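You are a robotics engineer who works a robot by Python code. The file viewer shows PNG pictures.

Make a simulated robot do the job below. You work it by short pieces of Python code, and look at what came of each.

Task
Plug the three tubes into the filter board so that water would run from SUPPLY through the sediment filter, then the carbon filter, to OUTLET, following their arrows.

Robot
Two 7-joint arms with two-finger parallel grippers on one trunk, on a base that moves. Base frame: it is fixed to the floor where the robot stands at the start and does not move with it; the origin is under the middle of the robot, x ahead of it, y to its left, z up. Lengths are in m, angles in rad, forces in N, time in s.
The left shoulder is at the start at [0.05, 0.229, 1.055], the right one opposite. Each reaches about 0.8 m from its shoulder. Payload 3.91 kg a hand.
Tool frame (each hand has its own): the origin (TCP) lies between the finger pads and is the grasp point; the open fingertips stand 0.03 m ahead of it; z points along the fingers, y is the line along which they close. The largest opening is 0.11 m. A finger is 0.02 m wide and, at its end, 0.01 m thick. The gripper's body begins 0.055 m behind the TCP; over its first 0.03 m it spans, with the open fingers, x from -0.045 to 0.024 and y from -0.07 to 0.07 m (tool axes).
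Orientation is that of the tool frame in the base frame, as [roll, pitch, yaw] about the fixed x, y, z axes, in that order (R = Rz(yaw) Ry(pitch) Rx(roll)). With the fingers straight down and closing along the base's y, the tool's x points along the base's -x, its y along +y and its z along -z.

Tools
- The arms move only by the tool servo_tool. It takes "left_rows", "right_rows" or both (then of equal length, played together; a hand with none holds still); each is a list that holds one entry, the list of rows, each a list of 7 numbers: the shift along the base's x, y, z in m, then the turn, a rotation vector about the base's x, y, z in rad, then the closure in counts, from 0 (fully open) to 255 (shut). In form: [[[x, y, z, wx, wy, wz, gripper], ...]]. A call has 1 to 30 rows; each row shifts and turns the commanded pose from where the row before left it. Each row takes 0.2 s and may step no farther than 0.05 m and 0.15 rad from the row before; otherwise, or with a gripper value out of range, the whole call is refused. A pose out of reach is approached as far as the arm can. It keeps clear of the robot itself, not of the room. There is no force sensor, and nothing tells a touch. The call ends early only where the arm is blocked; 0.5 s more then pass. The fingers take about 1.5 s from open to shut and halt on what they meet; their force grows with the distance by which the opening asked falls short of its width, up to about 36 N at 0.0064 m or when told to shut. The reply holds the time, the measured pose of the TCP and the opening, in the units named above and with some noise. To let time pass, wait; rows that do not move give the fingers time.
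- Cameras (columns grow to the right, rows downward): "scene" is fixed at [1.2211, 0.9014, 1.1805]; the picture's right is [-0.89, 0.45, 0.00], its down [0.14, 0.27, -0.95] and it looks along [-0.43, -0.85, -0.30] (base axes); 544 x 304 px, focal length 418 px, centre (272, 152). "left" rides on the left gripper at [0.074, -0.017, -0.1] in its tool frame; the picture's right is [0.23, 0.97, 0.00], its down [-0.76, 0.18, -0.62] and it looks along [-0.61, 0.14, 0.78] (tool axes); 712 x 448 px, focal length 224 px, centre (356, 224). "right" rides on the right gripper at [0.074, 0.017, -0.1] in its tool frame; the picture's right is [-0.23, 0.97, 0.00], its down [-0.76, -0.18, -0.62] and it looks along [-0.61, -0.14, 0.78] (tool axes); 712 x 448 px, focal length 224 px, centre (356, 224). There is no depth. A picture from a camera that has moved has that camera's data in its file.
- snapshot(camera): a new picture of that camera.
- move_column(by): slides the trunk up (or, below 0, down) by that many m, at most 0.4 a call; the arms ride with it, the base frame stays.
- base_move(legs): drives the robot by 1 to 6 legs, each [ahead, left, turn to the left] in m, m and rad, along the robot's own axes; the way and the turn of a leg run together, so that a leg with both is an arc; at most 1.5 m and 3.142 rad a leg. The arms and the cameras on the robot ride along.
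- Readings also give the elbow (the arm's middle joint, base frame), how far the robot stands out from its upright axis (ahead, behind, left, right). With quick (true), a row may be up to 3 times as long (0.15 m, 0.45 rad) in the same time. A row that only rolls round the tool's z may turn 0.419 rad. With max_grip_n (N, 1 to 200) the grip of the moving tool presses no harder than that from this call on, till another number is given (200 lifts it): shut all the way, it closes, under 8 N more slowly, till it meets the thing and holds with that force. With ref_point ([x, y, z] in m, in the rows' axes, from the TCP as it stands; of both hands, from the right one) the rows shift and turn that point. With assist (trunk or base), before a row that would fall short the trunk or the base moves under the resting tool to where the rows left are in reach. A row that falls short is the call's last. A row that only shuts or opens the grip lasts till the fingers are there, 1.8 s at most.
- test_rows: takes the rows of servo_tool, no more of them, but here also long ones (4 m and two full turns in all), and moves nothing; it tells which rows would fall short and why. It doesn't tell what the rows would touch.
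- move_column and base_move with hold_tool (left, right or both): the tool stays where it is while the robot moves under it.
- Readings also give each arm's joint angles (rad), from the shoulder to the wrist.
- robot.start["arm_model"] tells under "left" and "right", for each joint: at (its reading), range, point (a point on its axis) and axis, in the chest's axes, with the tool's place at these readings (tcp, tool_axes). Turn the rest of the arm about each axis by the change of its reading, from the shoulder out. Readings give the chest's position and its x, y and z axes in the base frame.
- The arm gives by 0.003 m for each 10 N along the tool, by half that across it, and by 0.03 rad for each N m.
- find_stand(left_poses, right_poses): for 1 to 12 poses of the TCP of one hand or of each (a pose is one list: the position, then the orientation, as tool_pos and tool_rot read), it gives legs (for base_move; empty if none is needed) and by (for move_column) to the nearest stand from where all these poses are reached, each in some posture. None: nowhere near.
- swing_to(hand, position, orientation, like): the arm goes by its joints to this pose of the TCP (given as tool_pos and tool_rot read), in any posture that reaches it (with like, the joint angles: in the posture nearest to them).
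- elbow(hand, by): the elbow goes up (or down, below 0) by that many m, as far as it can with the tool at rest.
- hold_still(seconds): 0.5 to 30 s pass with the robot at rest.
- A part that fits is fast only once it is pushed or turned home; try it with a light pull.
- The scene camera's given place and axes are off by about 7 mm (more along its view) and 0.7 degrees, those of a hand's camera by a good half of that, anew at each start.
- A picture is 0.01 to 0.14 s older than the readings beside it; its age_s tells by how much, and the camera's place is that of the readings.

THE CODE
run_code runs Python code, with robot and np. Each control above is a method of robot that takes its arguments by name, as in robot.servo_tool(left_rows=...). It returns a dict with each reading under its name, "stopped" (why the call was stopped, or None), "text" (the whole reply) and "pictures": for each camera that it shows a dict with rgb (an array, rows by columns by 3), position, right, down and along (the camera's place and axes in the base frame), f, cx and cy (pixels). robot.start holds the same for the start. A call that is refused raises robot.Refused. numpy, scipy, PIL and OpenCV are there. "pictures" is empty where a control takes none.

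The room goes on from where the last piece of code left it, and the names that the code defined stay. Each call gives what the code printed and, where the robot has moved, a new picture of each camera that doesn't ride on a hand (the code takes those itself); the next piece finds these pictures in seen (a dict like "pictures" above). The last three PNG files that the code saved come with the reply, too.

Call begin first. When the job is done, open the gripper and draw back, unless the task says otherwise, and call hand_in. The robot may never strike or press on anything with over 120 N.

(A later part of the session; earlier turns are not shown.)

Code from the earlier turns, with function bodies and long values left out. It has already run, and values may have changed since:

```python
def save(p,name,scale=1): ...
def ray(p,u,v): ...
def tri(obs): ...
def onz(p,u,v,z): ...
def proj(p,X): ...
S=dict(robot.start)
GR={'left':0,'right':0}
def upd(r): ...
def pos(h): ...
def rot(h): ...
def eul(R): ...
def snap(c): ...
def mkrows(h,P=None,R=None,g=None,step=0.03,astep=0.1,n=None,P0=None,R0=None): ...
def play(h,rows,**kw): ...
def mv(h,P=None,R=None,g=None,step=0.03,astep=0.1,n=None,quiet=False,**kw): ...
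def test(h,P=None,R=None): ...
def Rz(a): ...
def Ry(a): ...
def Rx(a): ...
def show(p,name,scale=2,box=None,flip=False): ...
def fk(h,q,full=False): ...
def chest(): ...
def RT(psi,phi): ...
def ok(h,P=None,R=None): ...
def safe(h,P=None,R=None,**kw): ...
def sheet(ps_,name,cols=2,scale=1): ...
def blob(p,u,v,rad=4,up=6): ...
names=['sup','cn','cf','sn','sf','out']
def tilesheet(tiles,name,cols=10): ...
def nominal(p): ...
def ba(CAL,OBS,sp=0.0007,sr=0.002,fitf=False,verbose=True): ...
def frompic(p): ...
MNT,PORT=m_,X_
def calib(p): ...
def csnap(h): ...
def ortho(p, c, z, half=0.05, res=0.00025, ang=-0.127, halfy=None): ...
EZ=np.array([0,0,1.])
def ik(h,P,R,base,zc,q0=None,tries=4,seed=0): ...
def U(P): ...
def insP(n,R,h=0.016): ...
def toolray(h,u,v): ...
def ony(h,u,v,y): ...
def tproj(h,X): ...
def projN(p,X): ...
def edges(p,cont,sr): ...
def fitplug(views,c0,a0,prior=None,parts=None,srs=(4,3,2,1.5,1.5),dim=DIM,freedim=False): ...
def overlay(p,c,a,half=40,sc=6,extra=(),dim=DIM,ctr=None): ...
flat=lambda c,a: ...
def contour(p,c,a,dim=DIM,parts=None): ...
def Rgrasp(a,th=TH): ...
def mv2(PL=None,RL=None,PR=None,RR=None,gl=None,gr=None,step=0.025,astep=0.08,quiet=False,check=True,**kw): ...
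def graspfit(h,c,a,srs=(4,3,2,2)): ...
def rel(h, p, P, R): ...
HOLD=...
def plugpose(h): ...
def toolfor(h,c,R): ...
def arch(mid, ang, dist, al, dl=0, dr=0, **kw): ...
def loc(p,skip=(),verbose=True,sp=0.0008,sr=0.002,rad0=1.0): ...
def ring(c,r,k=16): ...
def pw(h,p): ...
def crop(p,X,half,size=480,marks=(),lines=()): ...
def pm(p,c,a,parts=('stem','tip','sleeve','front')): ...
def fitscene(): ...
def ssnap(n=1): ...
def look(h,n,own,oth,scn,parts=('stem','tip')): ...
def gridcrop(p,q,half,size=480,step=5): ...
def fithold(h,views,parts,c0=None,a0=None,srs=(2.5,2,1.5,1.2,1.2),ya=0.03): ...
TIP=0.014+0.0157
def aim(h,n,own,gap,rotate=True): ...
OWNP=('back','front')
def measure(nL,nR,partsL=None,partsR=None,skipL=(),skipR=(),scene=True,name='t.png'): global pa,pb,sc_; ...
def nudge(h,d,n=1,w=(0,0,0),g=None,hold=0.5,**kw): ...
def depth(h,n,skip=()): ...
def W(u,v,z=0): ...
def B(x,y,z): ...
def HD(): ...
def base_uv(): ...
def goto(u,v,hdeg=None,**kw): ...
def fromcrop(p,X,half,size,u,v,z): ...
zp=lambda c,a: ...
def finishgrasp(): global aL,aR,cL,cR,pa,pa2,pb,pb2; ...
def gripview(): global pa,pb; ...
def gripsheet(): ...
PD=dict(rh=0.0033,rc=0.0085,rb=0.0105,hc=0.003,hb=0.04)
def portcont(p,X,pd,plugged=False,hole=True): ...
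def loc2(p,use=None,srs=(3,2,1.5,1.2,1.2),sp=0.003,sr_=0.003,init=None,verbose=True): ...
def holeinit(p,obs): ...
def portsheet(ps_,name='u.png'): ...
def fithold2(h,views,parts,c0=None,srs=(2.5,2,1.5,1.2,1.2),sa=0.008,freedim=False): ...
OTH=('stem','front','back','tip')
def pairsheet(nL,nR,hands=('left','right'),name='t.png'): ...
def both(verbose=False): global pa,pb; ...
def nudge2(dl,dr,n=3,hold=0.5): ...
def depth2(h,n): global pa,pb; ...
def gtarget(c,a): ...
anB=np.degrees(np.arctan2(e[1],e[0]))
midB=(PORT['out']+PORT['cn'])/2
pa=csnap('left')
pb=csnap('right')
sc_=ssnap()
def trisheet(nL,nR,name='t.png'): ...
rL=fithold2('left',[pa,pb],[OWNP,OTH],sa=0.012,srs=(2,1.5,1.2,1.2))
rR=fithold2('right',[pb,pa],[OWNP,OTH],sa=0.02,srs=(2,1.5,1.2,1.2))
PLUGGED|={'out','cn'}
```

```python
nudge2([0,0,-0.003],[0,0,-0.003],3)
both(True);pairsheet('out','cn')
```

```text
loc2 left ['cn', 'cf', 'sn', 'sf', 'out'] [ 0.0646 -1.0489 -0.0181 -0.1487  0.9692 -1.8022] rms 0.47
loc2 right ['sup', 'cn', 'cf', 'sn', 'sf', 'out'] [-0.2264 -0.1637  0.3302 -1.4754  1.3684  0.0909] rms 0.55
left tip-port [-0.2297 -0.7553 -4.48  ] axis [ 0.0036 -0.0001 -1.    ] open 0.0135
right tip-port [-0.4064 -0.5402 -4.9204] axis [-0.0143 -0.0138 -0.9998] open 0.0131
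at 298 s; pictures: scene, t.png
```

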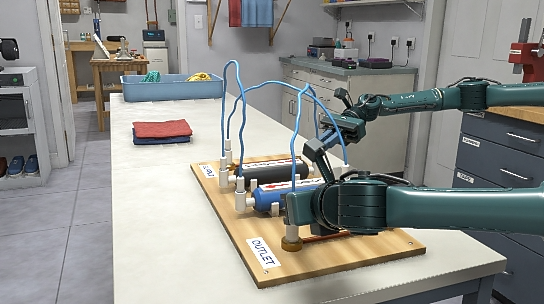

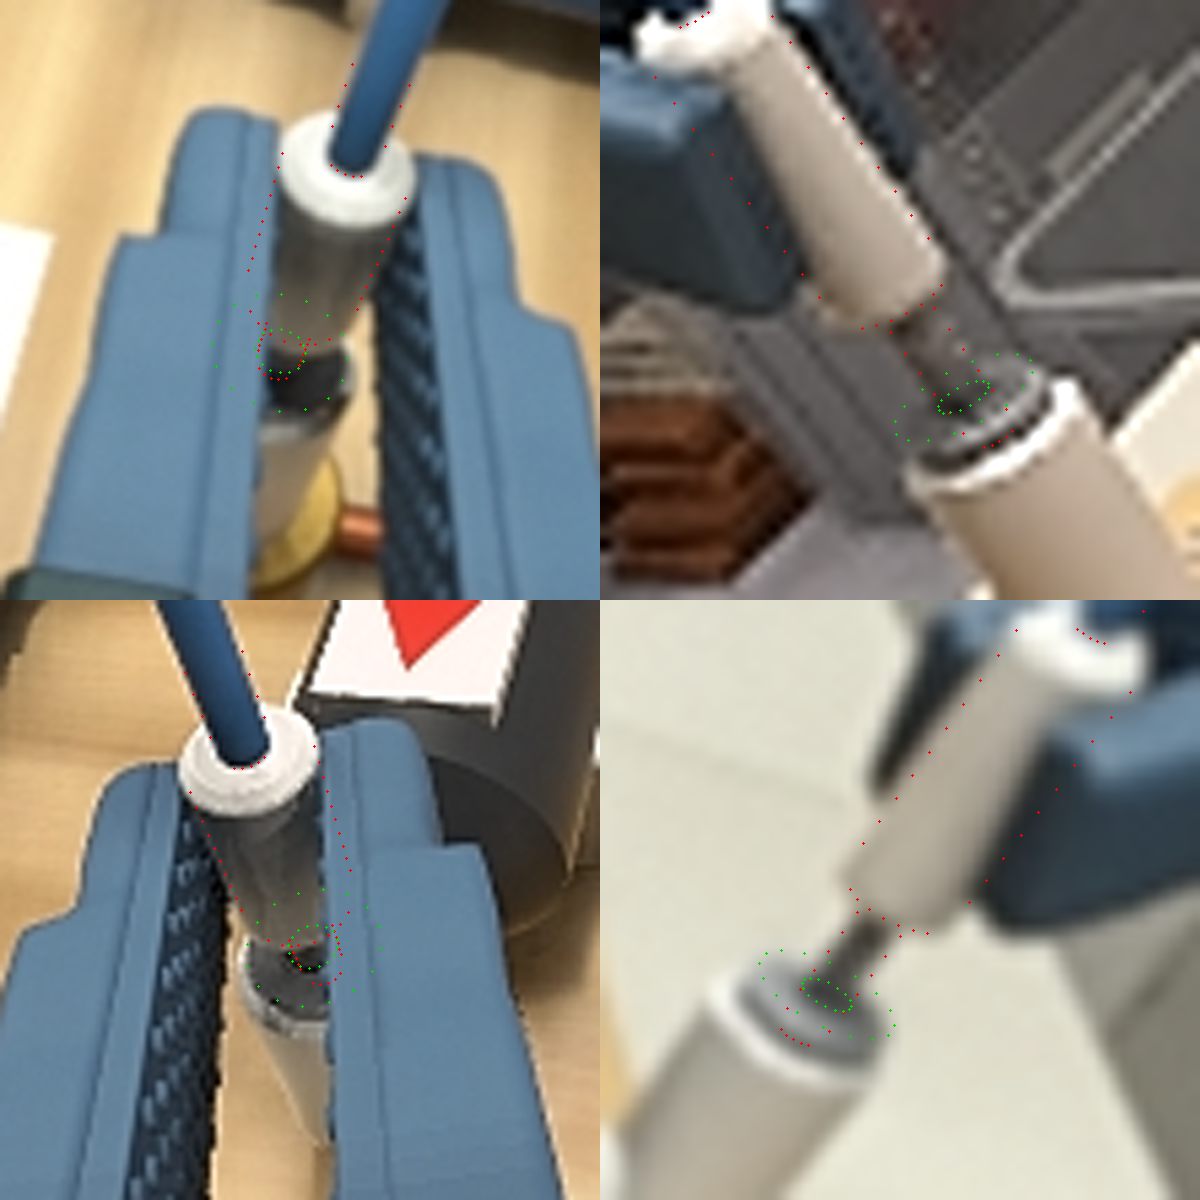

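```python
nudge2([0,0,-0.006],[0,0,-0.006],4);depth2('left','out');depth2('right','cn')
for h,n in(('left','out'),('right','cn')):
    for dz in(-0.007,-0.005,-0.003):
        nudge(h,[0,0,dz],4);depth2(h,n)
    nudge(h,[0,0,0.008],3);depth2(h,n)
both(True);pairsheet('out','cn')
```

```text
left out tip [-0.0862 -0.8213 -9.2583] axis [ 0.0035 -0.0024 -1.    ] open 0.0135
right cn tip [-0.4338 -0.3819 -9.6777] axis [-0.0117 -0.0147 -0.9998] open 0.0131
left out tip [ -0.0807  -0.8929 -11.1215] axis [ 0.0024 -0.0114 -0.9999] open 0.0135
left out tip [  0.0175  -0.9262 -16.2091] axis [-0.0006 -0.0115 -0.9999] open 0.0135
left out tip [  0.0194  -0.9952 -16.2521] axis [ 0.0016 -0.0161 -0.9999] open 0.0135
left out tip [ -0.0835  -0.7744 -16.1719] axis [-0.0006 -0.003  -1.    ] open 0.0135
right cn tip [ -0.4059  -0.2742 -11.5862] axis [-0.0078 -0.0173 -0.9998] open 0.0131
right cn tip [ -0.3234  -0.2701 -16.2743] axis [-0.0045 -0.0171 -0.9998] open 0.0131
right cn tip [ -0.3569  -0.2356 -16.262 ] axis [-0.0001 -0.0147 -0.9999] open 0.0131
right cn tip [ -0.4176  -0.2912 -16.3022] axis [-0.0119 -0.016  -0.9998] open 0.0131
loc2 left ['cn', 'cf', 'sn', 'sf', 'out'] [ 0.6232 -1.0014  0.2553  0.6646  1.9635 -1.1393] rms 0.42
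loc2 right ['sup', 'cn', 'cf', 'sn', 'sf', 'out'] [ 0.618  -0.3261  0.7544 -0.9899 -0.6364 -1.46  ] rms 0.66
left tip-port [  0.0007  -0.7724 -16.1664] axis [ 0.0003 -0.002  -1.    ] open 0.0135
right tip-port [ -0.3946  -0.2807 -16.3226] axis [-0.0118 -0.016  -0.9998] open 0.0131
at 312 s; pictures: scene, t.png
```

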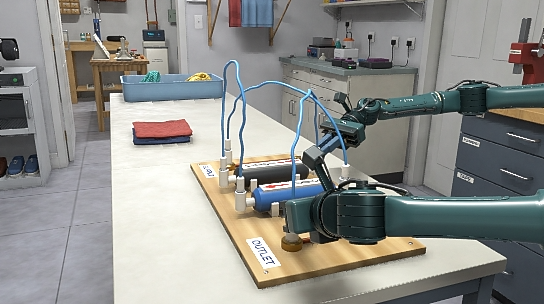

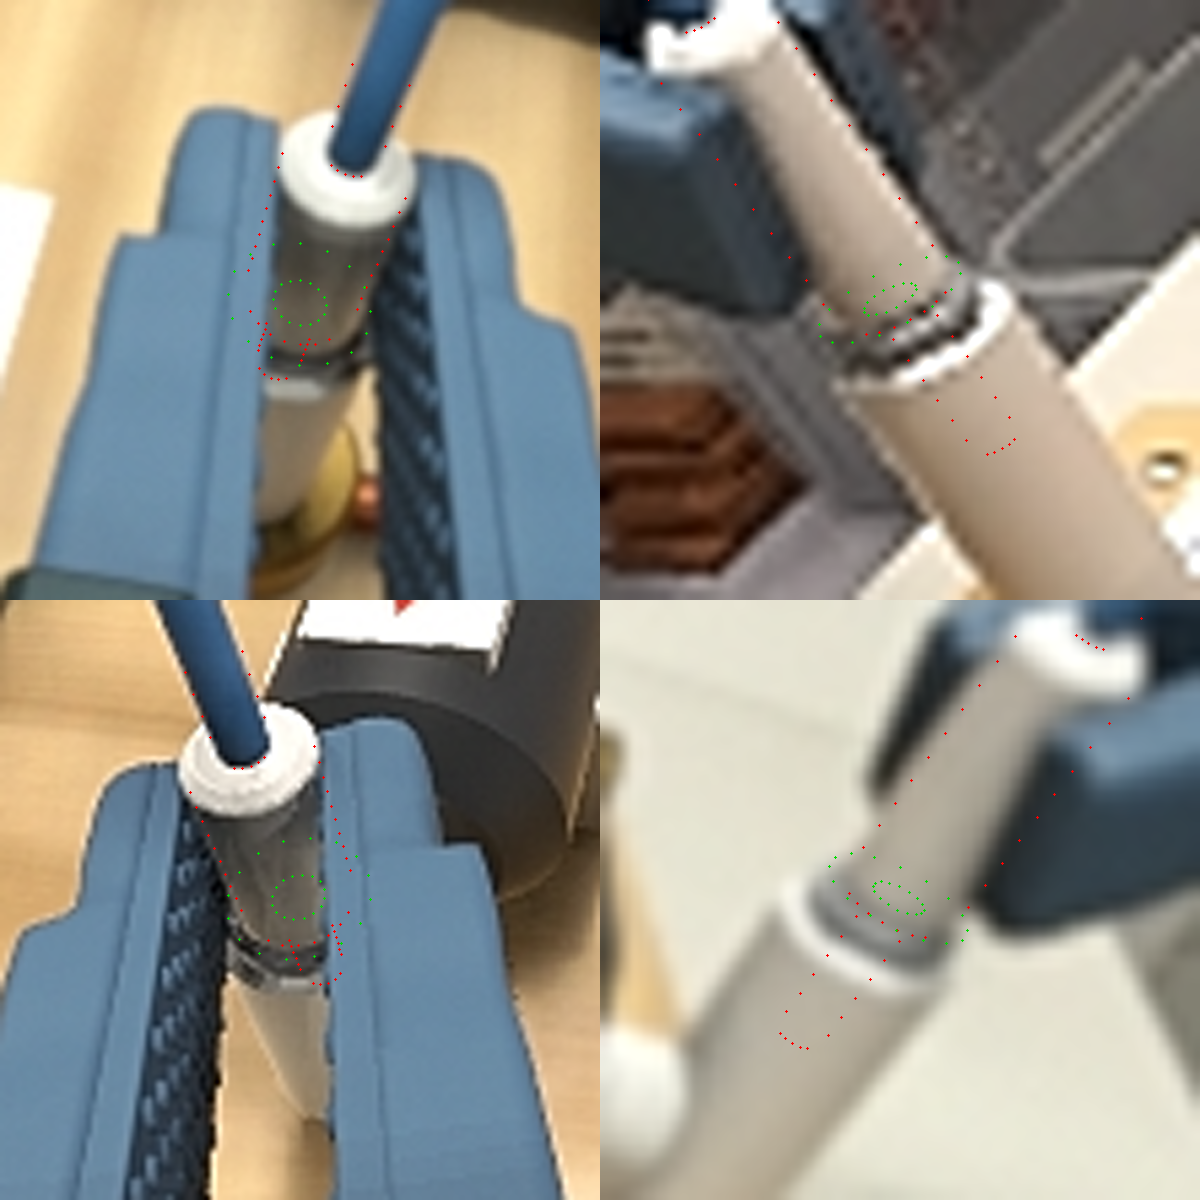

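```python
nudge2([0,0,0.007],[0,0,0.007],4)
d1=depth2('left','out');d2=depth2('right','cn')
nudge2([0,0,-0.004],[0,0,-0.004],3)
if d1[2]<-15.4 and d2[2]<-15.4:
    z=[0]*6
    upd(robot.servo_tool(left_rows=[[z+[170]]],right_rows=[[z+[170]]]));GR.update(left=170,right=170)
    upd(robot.hold_still(seconds=0.5));print(S['left_opening'],S['right_opening'])
    mv2(pos('left')-0.06*rot('left')[:,2],None,pos('right')-0.06*rot('right')[:,2],None,step=0.01)
    robot.hold_still(seconds=0.5)
    pa=csnap('left');pb=csnap('right')
    show(pa,'l.png');show(pb,'r.png')
```

```text
left out tip [ -0.0733  -0.607  -16.0322] axis [-0.0027  0.0126 -0.9999] open 0.0135
right cn tip [ -0.511   -0.3434 -16.1158] axis [-0.0283 -0.0169 -0.9995] open 0.0131
0.0364 0.0364
left [0.8904 0.4226 0.9204] err [-0.0005 -0.0011 -0.0003] None open 0.0364
right [0.5807 0.0591 0.9176] err [-0.0006 -0.0003 -0.0013] None open 0.0364
at 318 s; pictures: scene, l.png, r.png
```

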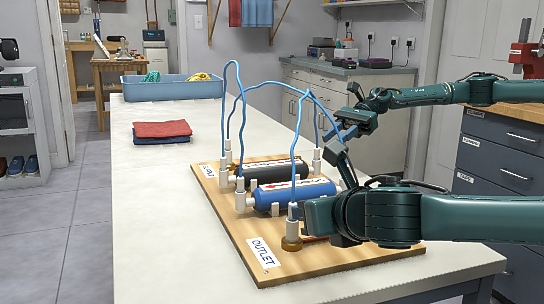

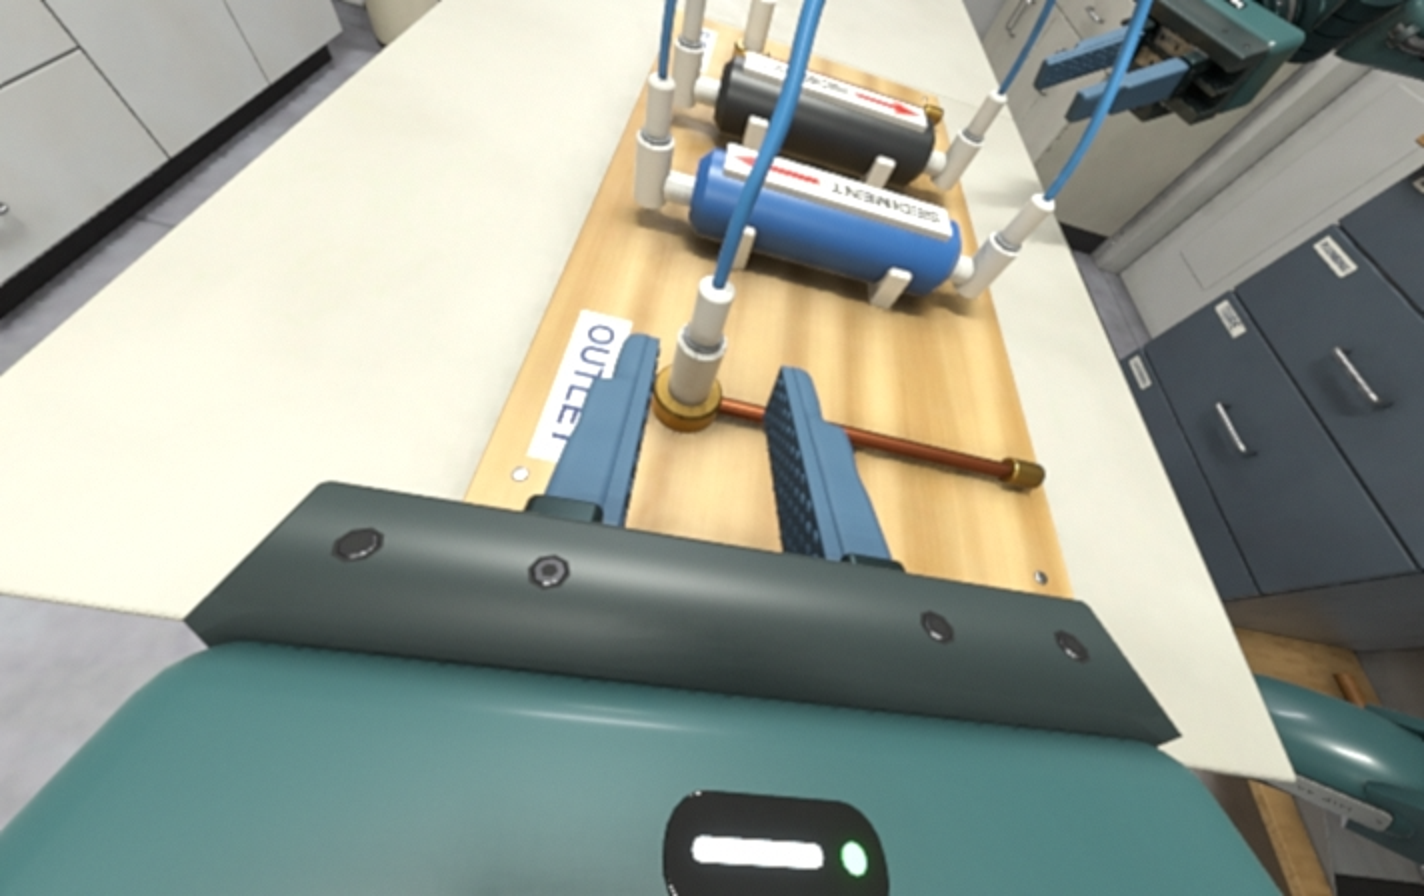

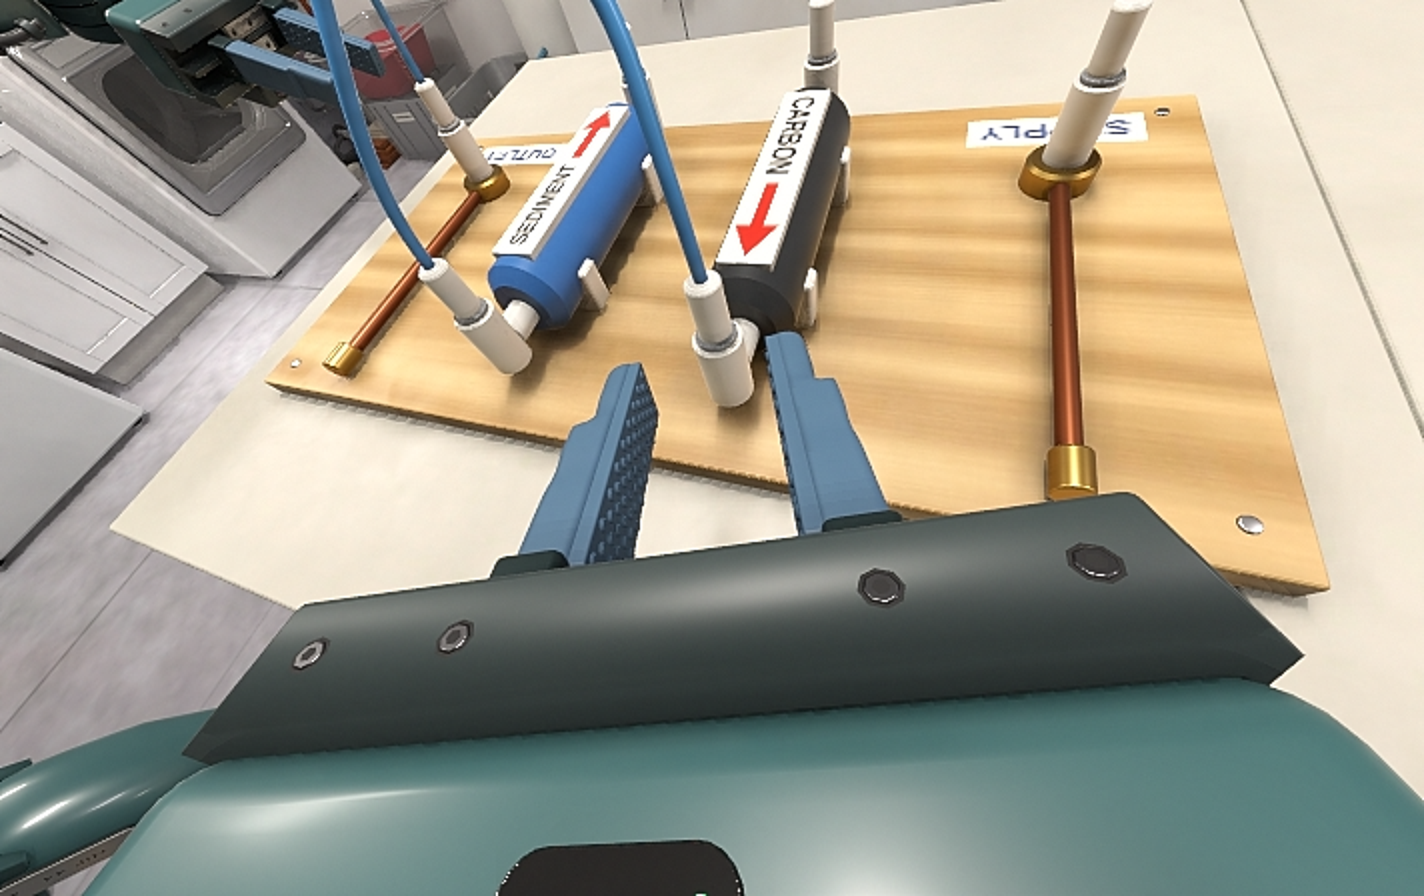

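```python
hdg=HD()
mv2(B(0.53,0.27,1.0),RT(hdg-55,25),B(0.53,-0.24,1.0),RT(hdg+55,25),quiet=True)
mv2(B(0.44,0.25,1.12),RT(hdg-40,22),B(0.44,-0.22,1.12),RT(hdg+40,22),gl=0,gr=0)
upd(robot.hold_still(seconds=4))
print(S['left_opening'],S['right_opening'],U(pos('left')),U(pos('right')))
pa=csnap('left');pb=csnap('right');sc_=ssnap(3)
sheet([pa,pb],'l.png')
show(sc_,'s.png',5,(170,40,450,300))
T=[]
for n in names:
    z=(PORT[n]-sc_['position'])@sc_['along'];c=PORT[n]+0.014*EZ
    T.append(crop(sc_,PORT[n]+0.008*EZ,int(0.035*sc_['f']/z),250,marks=[pm(sc_,c,-EZ,('sleeve','back'))]))
tilesheet(T,'t.png',6)
```

```text
left [0.7059 0.5515 1.1187] err [ 0.0002 -0.0013 -0.0013] [-0.0106 -0.0025  0.0003] open 0.1101
right [0.405  0.1911 1.1195] err [ 0.0024 -0.0025 -0.0005] [0.0028 0.0042 0.0072] open 0.1102
0.1101 0.1102 [0.1628 0.6364] [-0.091   0.2423]
at 326 s; pictures: scene, l.png, s.png, t.png
```

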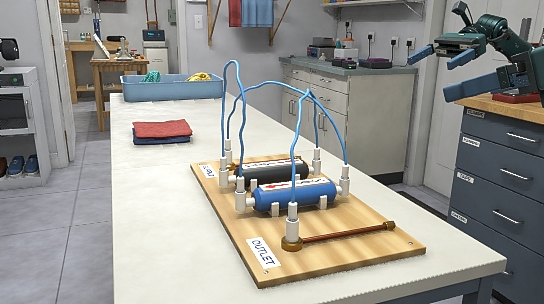

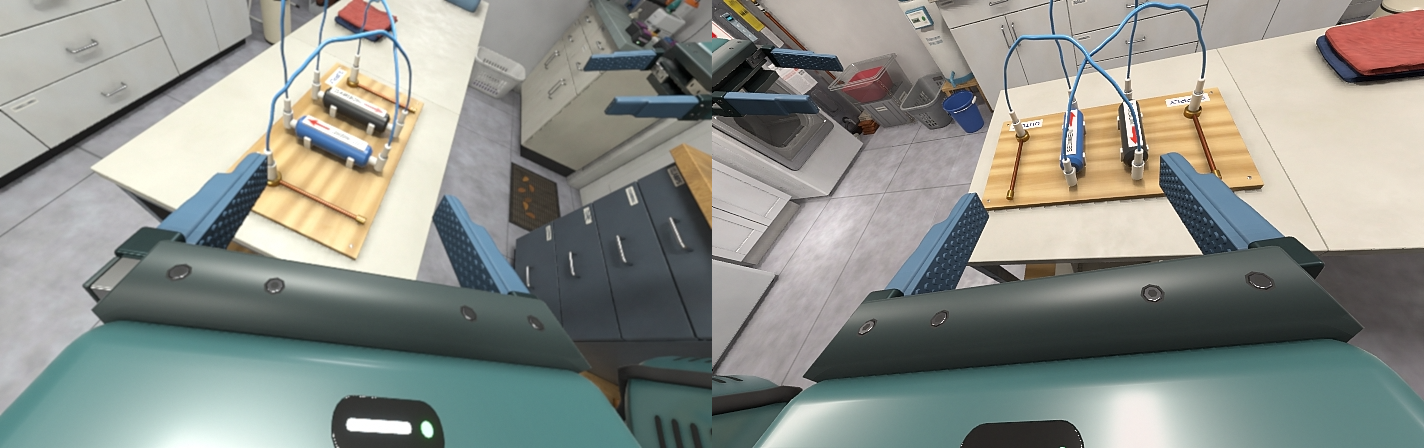

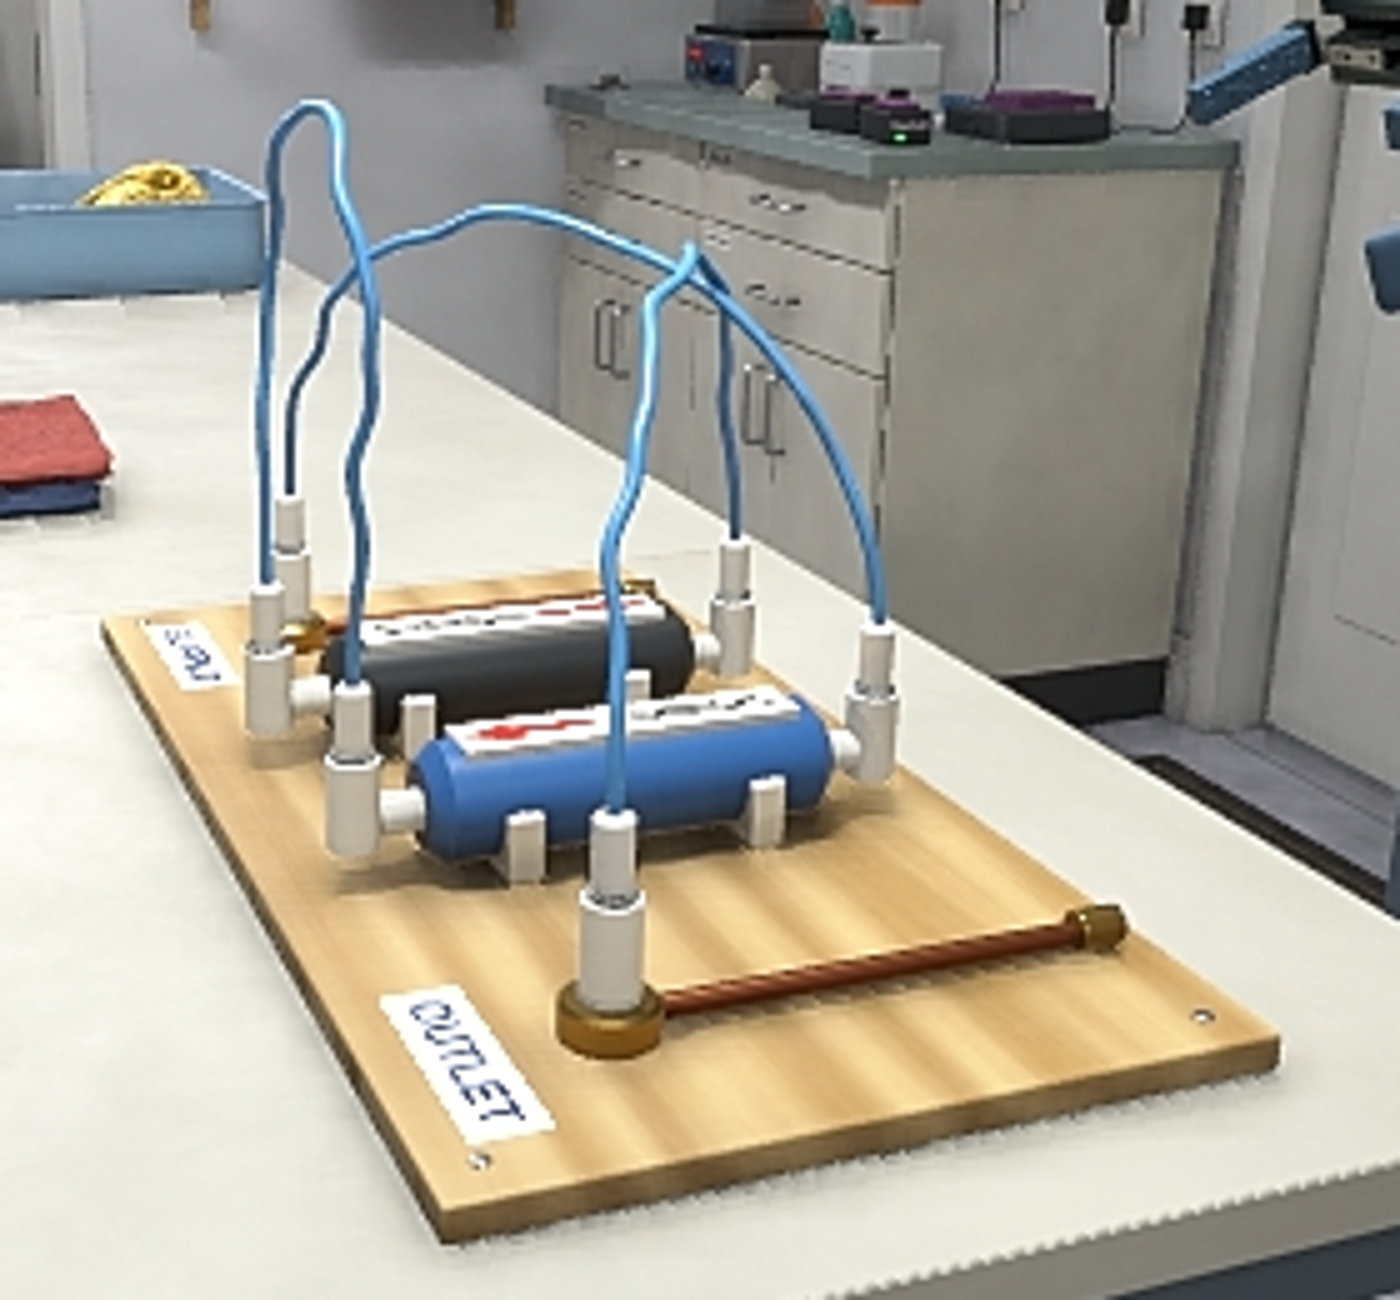

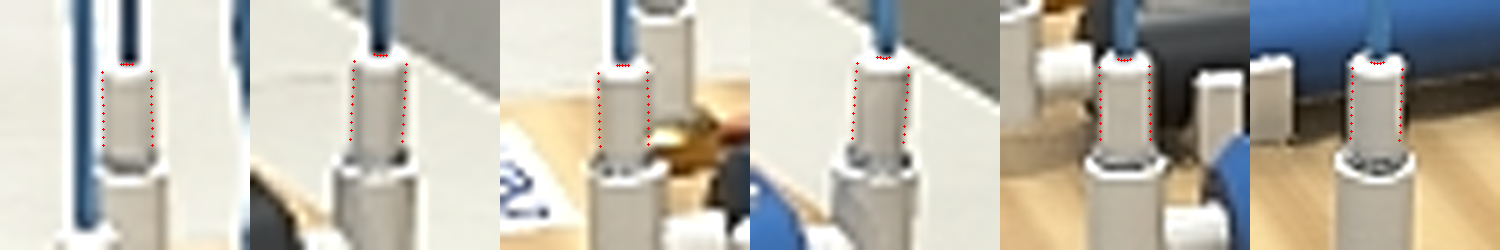

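Request:
hand_in()

```text
Handed in.
```

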